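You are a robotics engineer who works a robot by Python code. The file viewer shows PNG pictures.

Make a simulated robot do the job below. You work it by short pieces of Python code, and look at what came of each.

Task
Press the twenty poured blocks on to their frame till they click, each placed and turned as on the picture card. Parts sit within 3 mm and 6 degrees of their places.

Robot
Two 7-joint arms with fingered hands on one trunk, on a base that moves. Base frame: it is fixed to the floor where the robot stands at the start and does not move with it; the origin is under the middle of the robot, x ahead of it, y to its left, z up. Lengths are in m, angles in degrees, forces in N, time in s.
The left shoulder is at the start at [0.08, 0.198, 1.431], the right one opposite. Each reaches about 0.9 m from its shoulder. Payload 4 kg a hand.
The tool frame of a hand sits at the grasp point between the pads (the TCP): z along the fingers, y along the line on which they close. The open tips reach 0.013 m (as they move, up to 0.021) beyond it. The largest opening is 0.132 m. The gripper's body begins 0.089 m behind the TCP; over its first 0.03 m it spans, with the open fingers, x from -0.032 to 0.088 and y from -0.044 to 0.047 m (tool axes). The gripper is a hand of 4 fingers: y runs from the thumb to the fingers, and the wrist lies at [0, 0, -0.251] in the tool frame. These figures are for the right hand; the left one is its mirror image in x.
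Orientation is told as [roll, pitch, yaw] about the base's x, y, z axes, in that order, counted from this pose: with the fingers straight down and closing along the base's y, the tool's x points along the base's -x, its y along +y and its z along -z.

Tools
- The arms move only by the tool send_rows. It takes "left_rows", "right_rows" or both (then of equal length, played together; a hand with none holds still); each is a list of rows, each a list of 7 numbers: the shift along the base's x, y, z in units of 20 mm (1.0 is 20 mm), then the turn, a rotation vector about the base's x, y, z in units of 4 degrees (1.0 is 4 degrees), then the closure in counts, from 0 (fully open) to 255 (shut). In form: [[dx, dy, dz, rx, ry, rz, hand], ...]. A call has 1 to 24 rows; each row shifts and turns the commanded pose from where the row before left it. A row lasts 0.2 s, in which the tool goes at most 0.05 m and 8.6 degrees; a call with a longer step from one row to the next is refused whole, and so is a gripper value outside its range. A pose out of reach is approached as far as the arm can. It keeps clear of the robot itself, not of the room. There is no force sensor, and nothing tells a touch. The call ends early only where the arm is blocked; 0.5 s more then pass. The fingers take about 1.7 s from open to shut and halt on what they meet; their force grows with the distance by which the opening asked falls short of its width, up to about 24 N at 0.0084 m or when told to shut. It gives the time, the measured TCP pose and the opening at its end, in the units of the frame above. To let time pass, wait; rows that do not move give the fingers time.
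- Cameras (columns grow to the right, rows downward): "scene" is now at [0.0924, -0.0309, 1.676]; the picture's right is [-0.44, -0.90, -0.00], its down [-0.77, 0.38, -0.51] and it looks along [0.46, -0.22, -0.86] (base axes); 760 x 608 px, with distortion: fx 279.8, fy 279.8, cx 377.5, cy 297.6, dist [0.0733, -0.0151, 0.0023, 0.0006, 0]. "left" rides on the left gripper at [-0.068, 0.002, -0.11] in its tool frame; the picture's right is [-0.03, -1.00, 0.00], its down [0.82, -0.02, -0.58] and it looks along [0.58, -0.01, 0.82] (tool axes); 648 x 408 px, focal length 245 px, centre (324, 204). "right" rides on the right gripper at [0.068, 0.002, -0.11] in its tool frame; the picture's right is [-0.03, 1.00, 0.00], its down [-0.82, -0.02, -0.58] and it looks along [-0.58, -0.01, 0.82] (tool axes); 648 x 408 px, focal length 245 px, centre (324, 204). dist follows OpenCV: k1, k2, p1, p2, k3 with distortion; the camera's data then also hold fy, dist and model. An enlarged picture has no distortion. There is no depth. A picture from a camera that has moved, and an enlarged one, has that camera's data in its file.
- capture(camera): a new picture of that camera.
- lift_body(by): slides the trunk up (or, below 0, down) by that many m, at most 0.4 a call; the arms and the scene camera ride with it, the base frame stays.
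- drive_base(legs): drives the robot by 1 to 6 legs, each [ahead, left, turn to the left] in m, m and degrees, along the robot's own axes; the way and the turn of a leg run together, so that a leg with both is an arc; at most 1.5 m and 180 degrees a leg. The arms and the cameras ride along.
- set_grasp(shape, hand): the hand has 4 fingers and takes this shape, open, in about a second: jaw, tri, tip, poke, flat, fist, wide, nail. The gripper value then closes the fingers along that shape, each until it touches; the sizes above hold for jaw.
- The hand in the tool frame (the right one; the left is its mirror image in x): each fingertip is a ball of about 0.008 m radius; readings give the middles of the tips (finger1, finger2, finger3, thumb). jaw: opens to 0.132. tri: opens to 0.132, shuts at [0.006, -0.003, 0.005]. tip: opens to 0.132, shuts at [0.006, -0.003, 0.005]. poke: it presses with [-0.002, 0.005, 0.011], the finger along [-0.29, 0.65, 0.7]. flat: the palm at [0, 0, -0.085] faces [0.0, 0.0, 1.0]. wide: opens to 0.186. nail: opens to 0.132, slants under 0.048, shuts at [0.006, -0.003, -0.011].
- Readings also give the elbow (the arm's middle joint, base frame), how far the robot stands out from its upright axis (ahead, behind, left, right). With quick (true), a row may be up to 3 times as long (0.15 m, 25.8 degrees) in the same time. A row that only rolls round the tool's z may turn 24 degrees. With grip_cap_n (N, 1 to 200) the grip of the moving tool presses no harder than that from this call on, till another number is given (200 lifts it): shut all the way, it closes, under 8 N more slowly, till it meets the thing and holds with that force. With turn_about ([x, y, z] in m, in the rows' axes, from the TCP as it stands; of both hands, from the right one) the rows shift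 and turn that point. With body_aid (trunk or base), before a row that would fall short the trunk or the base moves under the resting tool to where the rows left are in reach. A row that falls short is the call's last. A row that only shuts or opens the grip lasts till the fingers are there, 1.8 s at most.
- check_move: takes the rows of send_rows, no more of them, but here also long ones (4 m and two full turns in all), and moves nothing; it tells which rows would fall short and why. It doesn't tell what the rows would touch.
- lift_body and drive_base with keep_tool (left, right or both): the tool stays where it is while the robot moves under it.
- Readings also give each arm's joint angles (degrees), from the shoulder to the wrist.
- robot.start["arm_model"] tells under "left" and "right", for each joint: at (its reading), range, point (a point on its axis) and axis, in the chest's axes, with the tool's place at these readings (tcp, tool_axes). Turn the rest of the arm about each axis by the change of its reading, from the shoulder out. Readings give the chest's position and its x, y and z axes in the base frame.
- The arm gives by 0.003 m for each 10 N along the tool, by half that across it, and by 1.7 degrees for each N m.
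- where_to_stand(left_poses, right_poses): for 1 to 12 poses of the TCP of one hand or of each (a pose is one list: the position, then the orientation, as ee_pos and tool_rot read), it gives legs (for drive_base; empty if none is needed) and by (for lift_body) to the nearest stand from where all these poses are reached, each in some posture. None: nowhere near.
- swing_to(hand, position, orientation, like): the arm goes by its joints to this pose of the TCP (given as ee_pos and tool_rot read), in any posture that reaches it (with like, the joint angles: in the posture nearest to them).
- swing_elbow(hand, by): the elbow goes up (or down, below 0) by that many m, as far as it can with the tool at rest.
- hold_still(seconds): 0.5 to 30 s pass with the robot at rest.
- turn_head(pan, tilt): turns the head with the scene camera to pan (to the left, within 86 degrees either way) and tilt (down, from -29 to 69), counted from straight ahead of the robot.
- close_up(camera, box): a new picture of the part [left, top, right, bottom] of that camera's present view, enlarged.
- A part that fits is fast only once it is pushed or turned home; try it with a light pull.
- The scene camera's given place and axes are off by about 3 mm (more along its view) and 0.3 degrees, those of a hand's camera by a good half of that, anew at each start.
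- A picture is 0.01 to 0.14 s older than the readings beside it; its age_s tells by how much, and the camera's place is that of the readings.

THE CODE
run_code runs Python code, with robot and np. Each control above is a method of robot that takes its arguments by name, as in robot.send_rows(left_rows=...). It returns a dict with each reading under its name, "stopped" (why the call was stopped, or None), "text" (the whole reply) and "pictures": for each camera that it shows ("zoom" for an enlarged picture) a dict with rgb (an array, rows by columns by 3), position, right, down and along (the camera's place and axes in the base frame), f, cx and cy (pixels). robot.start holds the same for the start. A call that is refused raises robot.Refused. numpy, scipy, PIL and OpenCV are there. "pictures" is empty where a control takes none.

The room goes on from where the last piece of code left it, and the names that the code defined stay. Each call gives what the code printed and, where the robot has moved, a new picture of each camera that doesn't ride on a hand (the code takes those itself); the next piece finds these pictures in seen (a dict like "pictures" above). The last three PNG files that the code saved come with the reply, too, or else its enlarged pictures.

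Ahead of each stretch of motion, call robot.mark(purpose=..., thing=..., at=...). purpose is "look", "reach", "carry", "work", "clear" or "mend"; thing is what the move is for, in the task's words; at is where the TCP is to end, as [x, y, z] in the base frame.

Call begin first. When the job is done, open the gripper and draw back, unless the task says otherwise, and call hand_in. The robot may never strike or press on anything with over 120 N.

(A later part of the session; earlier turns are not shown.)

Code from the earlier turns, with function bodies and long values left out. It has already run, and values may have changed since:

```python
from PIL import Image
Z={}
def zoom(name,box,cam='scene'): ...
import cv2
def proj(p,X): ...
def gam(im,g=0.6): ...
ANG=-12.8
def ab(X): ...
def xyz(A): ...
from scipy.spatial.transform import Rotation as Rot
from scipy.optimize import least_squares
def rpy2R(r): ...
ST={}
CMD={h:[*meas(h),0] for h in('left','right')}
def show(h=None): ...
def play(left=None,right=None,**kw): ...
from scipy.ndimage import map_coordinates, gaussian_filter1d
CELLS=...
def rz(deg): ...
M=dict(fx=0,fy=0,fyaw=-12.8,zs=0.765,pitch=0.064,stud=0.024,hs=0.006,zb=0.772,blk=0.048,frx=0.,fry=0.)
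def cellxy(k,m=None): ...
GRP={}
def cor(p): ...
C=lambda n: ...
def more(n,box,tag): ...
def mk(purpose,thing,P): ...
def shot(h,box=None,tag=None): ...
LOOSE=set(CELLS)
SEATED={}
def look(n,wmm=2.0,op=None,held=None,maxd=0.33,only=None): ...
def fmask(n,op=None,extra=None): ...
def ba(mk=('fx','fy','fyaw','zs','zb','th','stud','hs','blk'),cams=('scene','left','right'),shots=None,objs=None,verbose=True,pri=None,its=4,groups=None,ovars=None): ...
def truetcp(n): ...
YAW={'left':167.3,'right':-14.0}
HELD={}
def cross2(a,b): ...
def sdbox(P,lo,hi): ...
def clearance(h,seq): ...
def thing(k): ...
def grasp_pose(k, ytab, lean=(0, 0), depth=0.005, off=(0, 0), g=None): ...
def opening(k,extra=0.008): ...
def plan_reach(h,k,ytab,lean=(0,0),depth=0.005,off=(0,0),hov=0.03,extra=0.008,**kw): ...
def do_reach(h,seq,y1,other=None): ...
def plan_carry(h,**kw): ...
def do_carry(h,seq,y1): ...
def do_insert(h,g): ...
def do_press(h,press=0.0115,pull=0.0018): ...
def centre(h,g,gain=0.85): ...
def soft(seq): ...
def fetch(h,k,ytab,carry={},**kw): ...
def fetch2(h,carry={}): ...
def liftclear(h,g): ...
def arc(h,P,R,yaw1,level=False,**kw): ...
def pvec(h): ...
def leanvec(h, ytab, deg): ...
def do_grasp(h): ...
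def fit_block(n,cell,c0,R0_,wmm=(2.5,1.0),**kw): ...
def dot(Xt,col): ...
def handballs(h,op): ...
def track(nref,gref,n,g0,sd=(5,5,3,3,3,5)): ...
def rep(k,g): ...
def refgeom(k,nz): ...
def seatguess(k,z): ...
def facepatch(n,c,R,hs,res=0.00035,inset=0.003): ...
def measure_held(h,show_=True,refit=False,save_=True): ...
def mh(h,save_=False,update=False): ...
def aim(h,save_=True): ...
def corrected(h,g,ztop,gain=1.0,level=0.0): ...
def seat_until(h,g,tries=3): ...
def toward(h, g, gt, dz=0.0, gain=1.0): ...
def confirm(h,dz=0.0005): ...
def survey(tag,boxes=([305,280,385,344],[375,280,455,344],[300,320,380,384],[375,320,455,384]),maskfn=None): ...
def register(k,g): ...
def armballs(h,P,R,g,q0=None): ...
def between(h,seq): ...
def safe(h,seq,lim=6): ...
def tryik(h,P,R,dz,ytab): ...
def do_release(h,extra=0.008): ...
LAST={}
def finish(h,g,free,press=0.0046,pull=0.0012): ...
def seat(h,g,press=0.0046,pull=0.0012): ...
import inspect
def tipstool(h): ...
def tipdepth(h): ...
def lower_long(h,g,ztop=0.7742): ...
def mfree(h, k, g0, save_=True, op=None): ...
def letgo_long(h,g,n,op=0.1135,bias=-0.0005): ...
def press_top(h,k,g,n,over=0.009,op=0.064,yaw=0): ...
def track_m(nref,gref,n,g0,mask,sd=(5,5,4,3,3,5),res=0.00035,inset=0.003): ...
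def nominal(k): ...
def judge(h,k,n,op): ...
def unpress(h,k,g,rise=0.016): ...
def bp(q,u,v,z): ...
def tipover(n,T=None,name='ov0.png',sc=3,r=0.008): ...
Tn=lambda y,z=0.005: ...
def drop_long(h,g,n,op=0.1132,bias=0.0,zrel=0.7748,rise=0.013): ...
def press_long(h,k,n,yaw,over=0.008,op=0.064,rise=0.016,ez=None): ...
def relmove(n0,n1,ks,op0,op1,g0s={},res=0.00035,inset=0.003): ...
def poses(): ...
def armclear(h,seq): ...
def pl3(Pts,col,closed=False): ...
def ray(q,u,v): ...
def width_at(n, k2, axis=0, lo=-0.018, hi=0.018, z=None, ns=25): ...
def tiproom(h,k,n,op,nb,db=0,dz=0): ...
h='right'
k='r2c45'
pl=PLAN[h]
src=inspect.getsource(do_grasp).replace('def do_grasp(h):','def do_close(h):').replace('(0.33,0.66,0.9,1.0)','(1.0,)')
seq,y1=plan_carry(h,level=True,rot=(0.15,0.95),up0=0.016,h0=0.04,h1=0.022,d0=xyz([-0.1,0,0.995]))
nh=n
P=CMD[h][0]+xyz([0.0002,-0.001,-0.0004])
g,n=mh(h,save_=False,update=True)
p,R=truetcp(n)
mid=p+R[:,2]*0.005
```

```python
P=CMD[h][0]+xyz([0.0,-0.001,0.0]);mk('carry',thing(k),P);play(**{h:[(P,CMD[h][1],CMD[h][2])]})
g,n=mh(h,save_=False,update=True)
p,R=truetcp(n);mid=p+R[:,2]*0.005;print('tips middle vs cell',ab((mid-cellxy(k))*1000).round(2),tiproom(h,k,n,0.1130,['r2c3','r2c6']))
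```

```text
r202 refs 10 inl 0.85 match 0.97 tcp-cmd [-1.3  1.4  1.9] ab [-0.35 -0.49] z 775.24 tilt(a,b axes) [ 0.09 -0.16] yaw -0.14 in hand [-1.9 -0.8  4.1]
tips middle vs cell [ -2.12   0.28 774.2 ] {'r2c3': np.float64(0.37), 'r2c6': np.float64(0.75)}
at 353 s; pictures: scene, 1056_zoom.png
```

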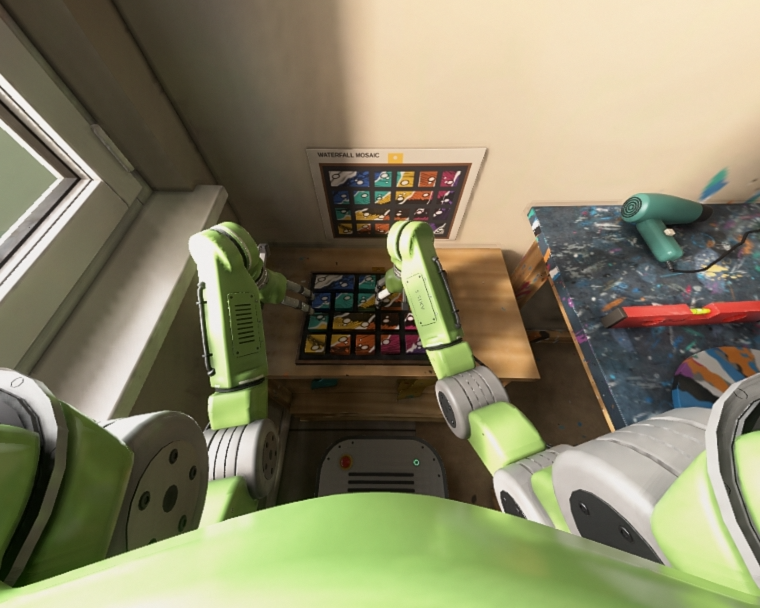

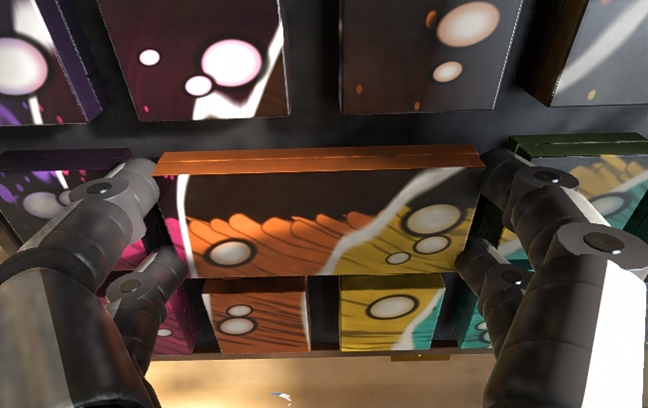

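```python
nb4=n
g,n=drop_long(h,g,n,op=0.1130,bias=0.0006)
relmove(nh,n,['r2c3','r2c6','r1c4','r1c5','r3c4','r3c5'],0.108,0.113)
```

```text
shift b 0.32
r203 refs 10 match 0.98 tcp-cmd [-1.4  1.5  1.5] tcp vs cell [ -2.7   0.7 791.8] ab [ 0.22 -0.59] z 769.23 tilt(a,b axes) [ 0.03 -0.08] yaw 0.12
r203 texture match 0.98 part 1.00 ab [ 0.22 -0.59] z 769.23 tilt(a,b axes) [ 0.03 -0.08] yaw 0.12
r203 edges inl 0.99 of 110 ab [-0.3  -0.49] z 770.43 tilt(a,b axes) [ 0.12 -0.01] yaw 0.20
r2c3 hidden
r2c6 hidden
r1c4 moved ab z [-0.23 -0.11  0.29] yaw 0.02 part 1.00 match 0.99
r1c5 moved ab z [-0.15 -0.03  0.21] yaw -0.02 part 1.00 match 0.99
r3c4 moved ab z [-0.03 -0.07  0.06] yaw 0.04 part 0.89 match 0.99
r3c5 moved ab z [-0.02 -0.07  0.02] yaw -0.01 part 0.94 match 1.00
at 354 s; pictures: scene, ov1.png, ov2.png
```

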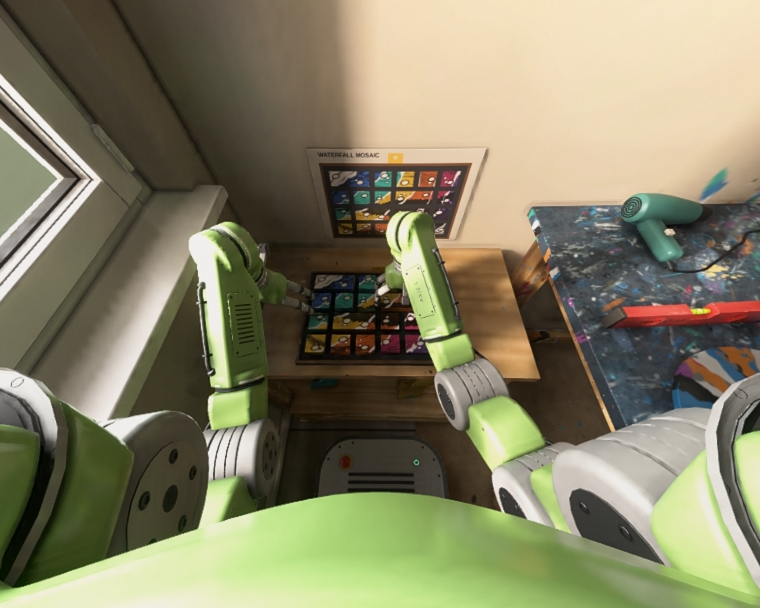

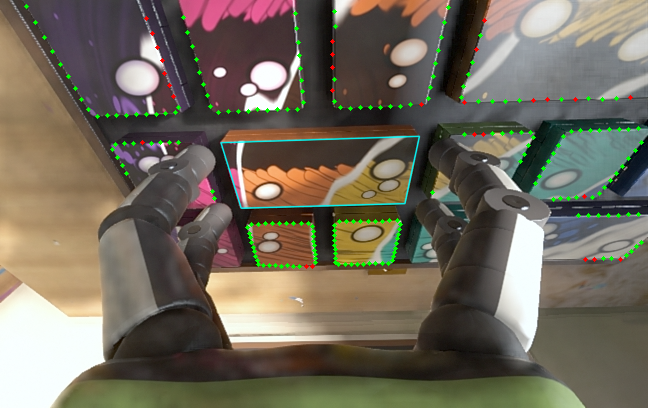

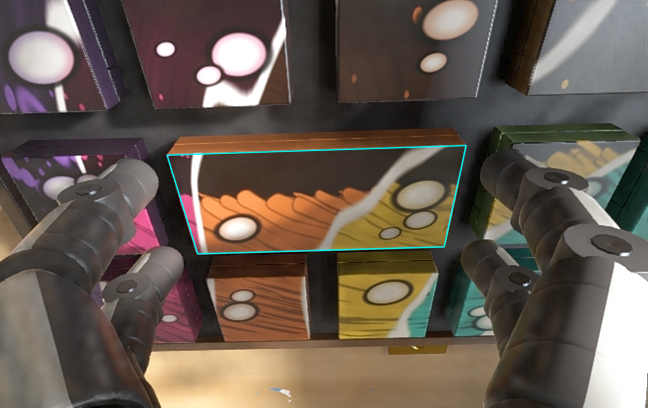

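```python
nb=n
g,n=press_long(h,k,n,0,over=0.008,ez=0.0015)
relmove(nb+'z',n+'z',[k,'r1c4','r1c5','r3c4','r3c5'],0.113,0.064);show(h)
```

```text
pressed: reading-cmd z 11.3
r204 refs 10 match 0.86 tcp-cmd [-1.2  0.7  1.6] tcp vs cell [ -0.1  -0.4 798.1] ab [ 0.28 -0.16] z 767.80 tilt(a,b axes) [-0.06 -0.4 ] yaw 0.05
r204 texture match 0.97 part 0.74 ab [ 0.17 -0.17] z 768.04 tilt(a,b axes) [ 0.04 -0.01] yaw 0.10
r204 edges inl 0.99 of 80 ab [-0.3  -0.13] z 769.48 tilt(a,b axes) [-0.01  0.1 ] yaw 0.11
r2c45 moved ab z [-0.03  0.42 -1.27] yaw -0.02 part 0.76 match 0.97
r1c4 moved ab z [ 0.05  0.04 -0.22] yaw -0.01 part 0.79 match 1.00
r1c5 moved ab z [-0.04 -0.01 -0.15] yaw -0.02 part 0.82 match 0.99
r3c4 moved ab z [-0.08  0.09  0.01] yaw -0.04 part 0.54 match 0.98
r3c5 moved ab z [-0.11  0.09 -0.01] yaw -0.03 part 0.59 match 1.00
right ab [ 0.6625 -0.1412  0.8001] rot [-0.1, 0.4, -12.8] err mm [-0.5  1.4  3.6] deg [ 0.15  0.37 -0.22] gap 0.064 q [-17.9, 1.5, 49.6, 63.1, 117.0, 151.9, 44.9]
t 358.2 stopped None chest [0.1331, -0.1158, 1.204]
at 358 s; pictures: scene, ov1.png, ov2.png
```

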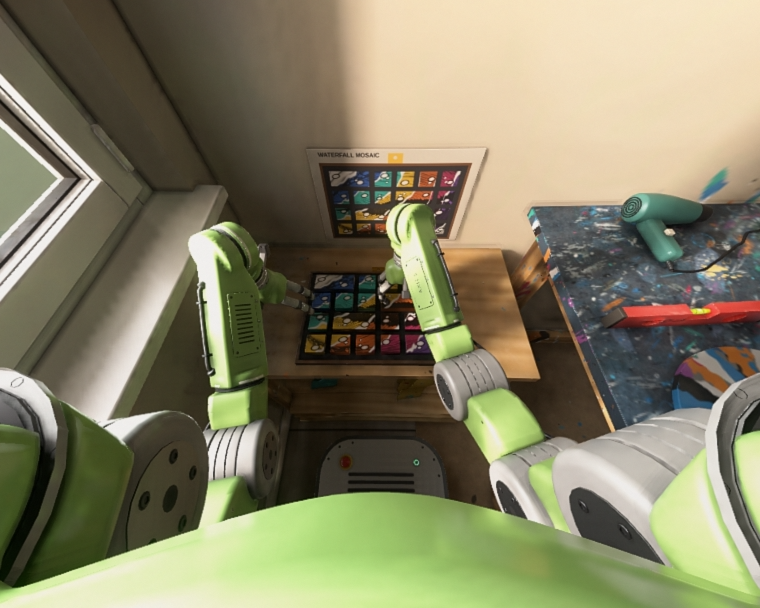

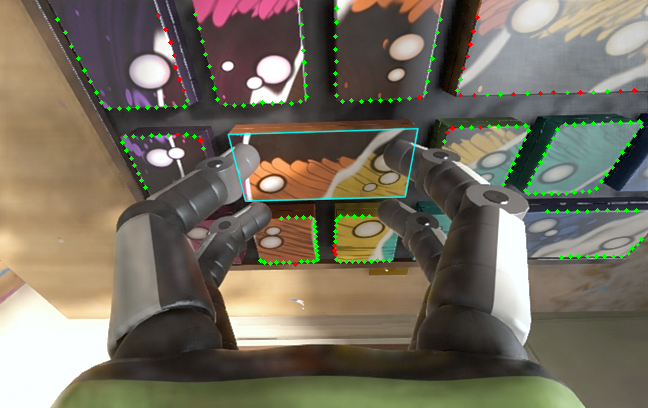

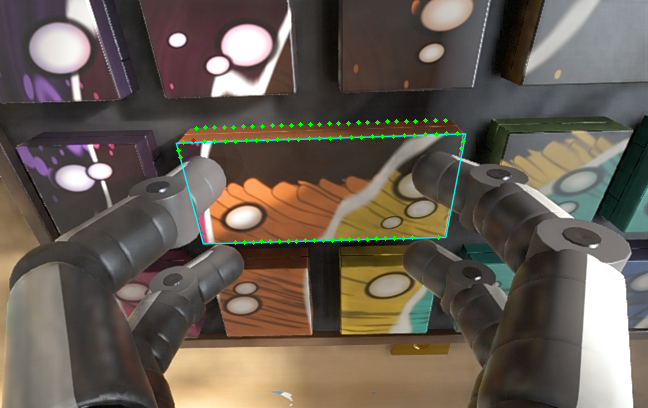

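```python
register(k,g);LAST['right']=HELD.pop('right');print(len(SEATED),LOOSE)
FV={}
def tiles(n,boxes): return [more(n,b,'%s_t%d'%(n,i)) for i,b in enumerate(boxes)]
BX=[[0,0,324,204],[324,0,648,204],[0,110,324,314],[324,110,648,314],[162,60,486,264]]
FV['r204']=(tiles('r204',BX),0.064)
l_=xyz([-12,0,0]);Rp_=Rot.from_rotvec(np.radians([-l_[1],l_[0],0])).as_matrix()@rpy2R([0,0,ANG])
sR,yR=arc('right',xyz([0.58,-0.375,0.86]),Rp_,ANG,g=0,up0=0.0,h0=0.035,h1=0.0,gr=(0.3,0.9))
print([ (ab(s[0]).round(3).tolist(),round(s[2])) for s in sR]);ac=armclear('right',sR);print(ac)
safe('right',sR,lim=15)
mk('clear',thing(k),sR[-1][0]);play(right=sR);YAW['right']=yR;show()
print('elbows',ab(np.array(ST['right_elbow'])).round(3),ab(np.array(ST['left_elbow'])).round(3))
zoom('ov0',[285,255,475,385])
```

```text
20 set()
[([0.661, -0.149, 0.807], 131), ([0.652, -0.173, 0.819], 131), ([0.638, -0.214, 0.831], 130), ([0.623, -0.255, 0.841], 91), ([0.608, -0.296, 0.848], 52), ([0.594, -0.337, 0.855], 14), ([0.584, -0.363, 0.858], 0), ([0.58, -0.375, 0.86], 0)]
({}, array([ 18., -34.,  73.,  87., 122., 151.,  12.]))
other arm 165
left ab [0.6003 0.162  0.8524] rot [-0.4, -11.5, -12.4] err mm [0.8 1.9 2.4] deg [-0.27  0.57  0.32] gap 0.1301 q [8.6, -38.0, 82.3, 76.5, 127.4, 140.7, -152.3]
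right ab [ 0.578  -0.3753  0.8621] rot [0.1, -11.8, -12.8] err mm [-2.   0.2  2.1] deg [0.14 0.17 0.02] gap 0.1251 q [17.9, -34.3, 73.1, 87.1, 120.1, 152.9, 10.4]
t 360.3 stopped None chest [0.1319, -0.1164, 1.2034]
elbows [ 0.271 -0.301  0.956] [0.271 0.112 0.977]
at 360 s; pictures: scene, ov0.png
```

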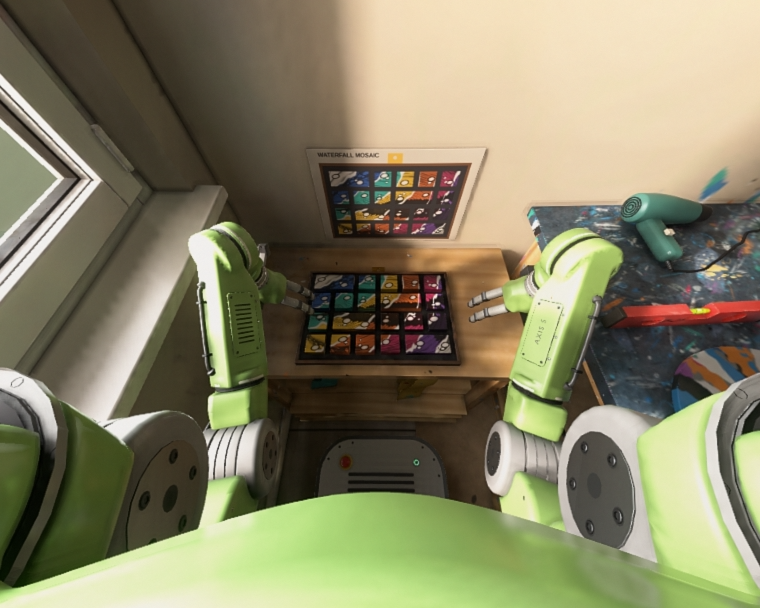

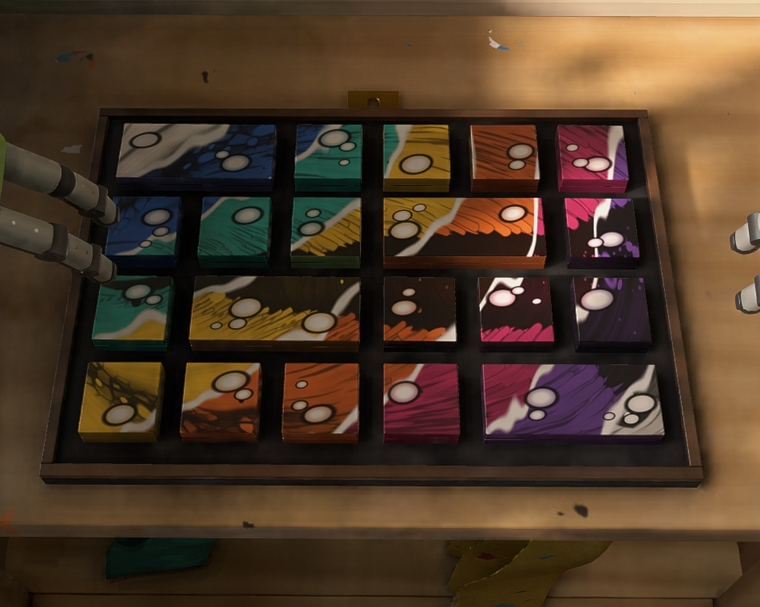

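```python
ns=survey('fin',boxes=([305,268,385,332],[372,268,452,332],[298,305,378,369],[374,305,454,369]))
zc=robot.close_up(camera='scene',box=[292,255,462,391])['pictures']['zoom'];zc['cam']='scene';zc['grp']=Z[ns[0]]['grp'];Z['finall']=zc
def rect(n,res=0.0005):
    q=cor(Z[n]);A=np.arange(0.14,-0.14,-res);B=np.arange(0.205,-0.205,-res);BB,AA=np.meshgrid(B,A)
    X=np.stack([AA,BB,0*AA],-1)@rz(M['fyaw']).T+[M['fx'],M['fy'],M['zseat']];uv=proj(q,X)
    return np.stack([map_coordinates(Z[n]['rgb'][...,i].astype(float),[uv[...,1],uv[...,0]],order=1) for i in range(3)],-1).astype(np.uint8)
mo=gam(rect('finall'),0.65);cr=np.array(Image.open('cardrect.png').convert('RGB'));print(cr.shape,mo.shape)
cr=cv2.resize(cr,(mo.shape[1],int(cr.shape[0]*mo.shape[1]/cr.shape[1])))
Image.fromarray(np.vstack([cr,mo])).save('ov1.png')
```

```text
grp [-0.54 -0.12 -1.9   0.06 -0.08 -0.04]
r1c4 [-0.08  0.2 ] yaw -0.10 pts 49
r1c3 [-0.09 -0.56] yaw -0.15 pts 49
r1c6 [-0.07  0.09] yaw -0.87 pts 36
r2c6 [-0.11 -0.12] yaw -0.22 pts 47
r2c3 [-0.07 -0.03] yaw -0.21 pts 58
r4c4 [ 0.14 -0.  ] yaw -0.15 pts 36
r3c6 [ 0.34 -0.09] yaw -0.34 pts 72
r4c1 [ 0.06 -0.04] yaw 0.27 pts 36
r2c1 [-0.04 -0.05] yaw 0.13 pts 45
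r3c4 [0.03 0.03] yaw -0.20 pts 85
r4c2 [0.1  0.11] yaw 0.10 pts 36
r4c3 [0.17 0.05] yaw -0.18 pts 36
r2c2 [0.03 0.11] yaw -0.01 pts 47
r3c1 [-0.04 -0.04] yaw -0.42 pts 70
r3c5 [-0.02 -0.12] yaw -0.17 pts 72
r4c56 [0.09 0.12] yaw 0.05 pts 50
r1c12 [-0.09 -0.09] yaw -0.50 pts 50
r1c5 [-0.1   0.05] yaw -0.07 pts 36
r3c23 [-0.   -0.51] yaw -0.27 pts 120
r2c45 [-0.08  0.21] yaw 0.16 pts 81
(870, 1240, 3) (560, 820, 3)
at 360 s; pictures: ov1.png
```

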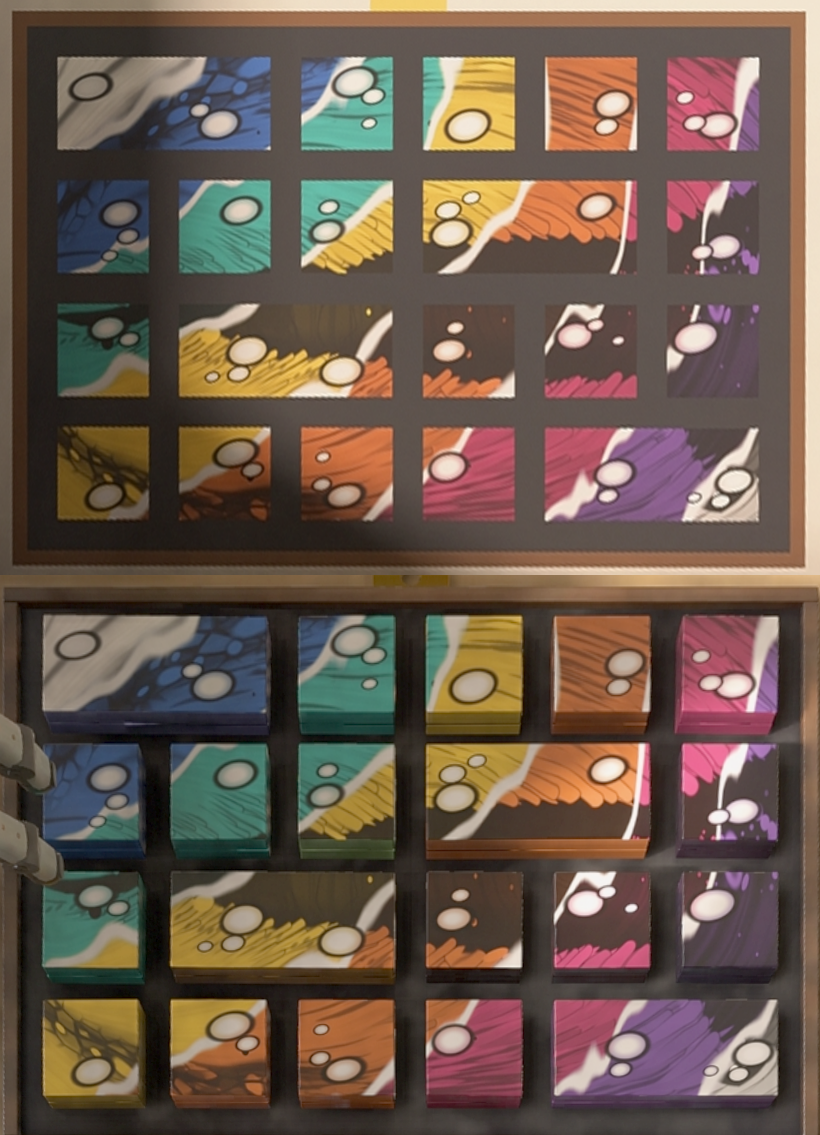

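```python
for hh,bx in(('left',[[330,60,648,260],[200,0,520,200],[330,0,648,200]]),('right',[[330,0,648,200],[330,60,648,260],[420,0,648,144]])):
    n=shot(hh);tl=tiles(n,bx)
    for w in (2.8,1.2):
        u=look(n,op=0.128,wmm=w,maxd=0.45);ba(mk=(),cams=(),shots=[n],objs=[],verbose=False,its=5)
    print(n,len(u),GRP[n].round(2));FV[n]=(tl,0.128)
FV['l195']=(['l195','l195z','l195a','l195b'],0.064)
def patchgrid(k2,res=0.00035,inset=0.003):
    g0=nominal(k2);hs=g0[2];w=int(2*(hs[1]-inset)/res);h_=int(2*(hs[0]-inset)/res);ly=-(np.arange(w)-(w-1)/2)*res;lx=-(np.arange(h_)-(h_-1)/2)*res;LY,LX=np.meshgrid(ly,lx);return np.stack([LX,LY,0*LX],-1)@g0[1].T+g0[0]
MK={}
def vis(n,X,op):
    q=cor(Z[n])
    if ((X-q['position'])@q['along']).min()<0.02: return np.zeros(X.shape[:2],bool)
    if n not in MK:
        m=cv2.dilate(fmask(n,op),np.ones((15,15),np.uint8)) if op else np.zeros(Z[n]['rgb'].shape[:2],np.uint8)
        m[:6]=1;m[-6:]=1;m[:,:6]=1;m[:,-6:]=1;MK[n]=m.astype(float)
    uv=proj(q,X);return map_coordinates(MK[n],[uv[...,1],uv[...,0]],order=0,mode='constant',cval=1)<0.5
RES={}
for k2 in CELLS:
    X=patchgrid(k2);g0=nominal(k2);sA=max(ns,key=lambda s:vis(s,X,None).mean());WA=vis(sA,X,None);T=facepatch(sA,g0[0],g0[1],g0[2]);qa=cor(Z[sA])['position'];out=[]
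    for v_,(tl,op) in FV.items():
        if v_=='l195' and k2=='r2c45': continue
        sB=max(tl,key=lambda s:(vis(s,X,op)&WA).mean()+1e-5*Z[s]['f']);W=vis(sB,X,op)&WA
        if W.mean()<0.3: continue
        f=lambda x:((facepatch(sB,g0[0]+np.r_[x,0]*1e-3,g0[1],g0[2])-T)*W[...,None])[::2,::2].ravel()
        s=least_squares(f,np.zeros(2),jac=lambda x:np.stack([(f(x+e*0.03)-f(x-e*0.03))/0.06 for e in np.eye(2)],1),max_nfev=15,xtol=1e-3)
        I=facepatch(sB,g0[0]+np.r_[s.x,0]*1e-3,g0[1],g0[2]);cc=np.corrcoef(I[W].ravel(),T[W].ravel())[0,1]
        c=X[W].mean(0);qb=cor(Z[sB])['position'];pv=(c-qb)[:2]/(qb-c)[2]-(c-qa)[:2]/(qa-c)[2]
        if cc>0.75 and np.linalg.norm(pv)>0.45: out.append('%s %+.2f(cc%.2f,p%.1f)'%(v_,s.x@pv/(pv@pv),cc,np.linalg.norm(pv)));RES.setdefault(k2,[]).append(s.x@pv/(pv@pv))
    print(k2,out)
```

```text
l206 11 [ 0.28 -0.12  0.04 -0.07  0.05 -0.03]
r207 9 [ 0.6  -0.25  0.15 -0.02 -0.02 -0.09]
r1c12 ['r204 +0.19(cc0.98,p1.3)']
r1c3 ['r207 +0.36(cc0.92,p1.8)']
r1c4 []
r1c5 []
r1c6 []
r2c1 ['l206 +0.41(cc0.94,p0.8)', 'l195 +0.16(cc0.93,p0.8)']
r2c2 ['r204 +0.09(cc0.96,p1.0)', 'l206 +0.36(cc0.99,p1.0)', 'l195 +0.12(cc0.96,p0.7)']
r2c3 ['r204 +0.04(cc0.97,p0.7)', 'l206 +0.35(cc1.00,p1.2)', 'r207 +0.32(cc0.96,p1.7)', 'l195 +0.13(cc0.99,p0.7)']
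r2c45 ['r207 +0.10(cc0.97,p1.5)']
r2c6 ['r204 +0.27(cc1.00,p0.5)']
r3c1 ['l206 +0.34(cc0.98,p1.0)']
r3c23 ['r204 +0.04(cc0.95,p0.8)', 'l206 +0.27(cc0.99,p1.3)', 'l195 +0.14(cc0.98,p1.0)']
r3c4 ['r204 +0.02(cc0.99,p0.5)', 'l206 +0.32(cc0.99,p1.5)', 'r207 +0.03(cc0.94,p1.4)', 'l195 +0.19(cc0.95,p1.2)']
r3c5 ['r204 +0.30(cc0.99,p0.5)', 'r207 -0.11(cc0.98,p1.2)', 'l195 +0.21(cc0.94,p1.5)']
r3c6 ['r204 +0.21(cc0.99,p0.7)', 'r207 -0.26(cc0.96,p1.0)']
r4c1 ['l206 +0.33(cc0.99,p1.2)']
r4c2 ['l195 +0.28(cc0.98,p1.4)']
r4c3 ['l195 +0.26(cc0.98,p1.4)']
r4c4 ['l206 +0.31(cc0.98,p1.6)']
r4c56 ['r207 -0.27(cc0.96,p1.1)', 'l195 +0.21(cc0.87,p1.9)']
at 360 s; pictures: 1089_zoom.png, 1090_zoom.png, 1091_zoom.png
```

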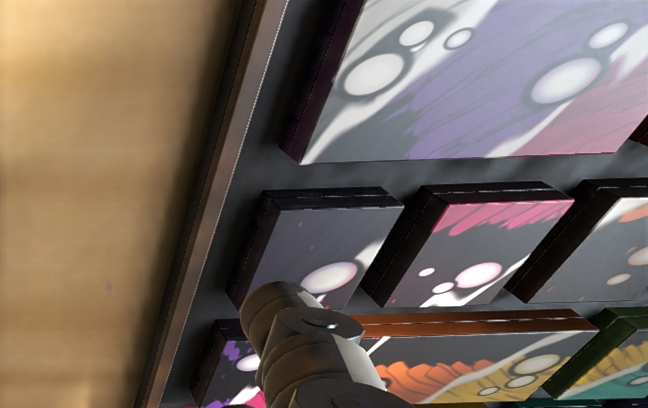

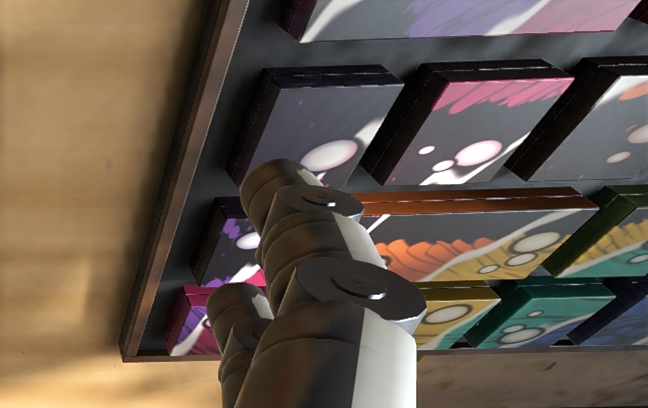

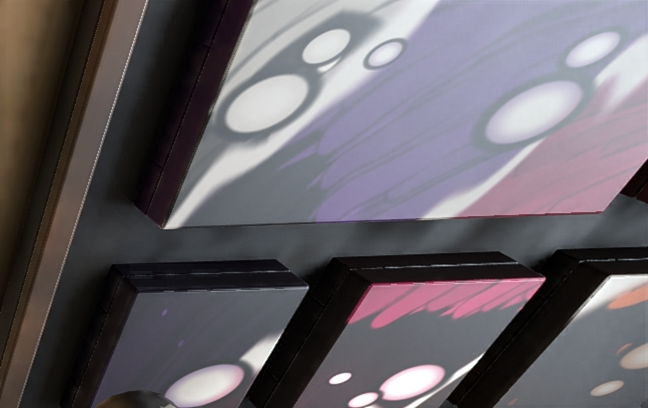

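Request:
hand_in()

```text
Handed in.
```

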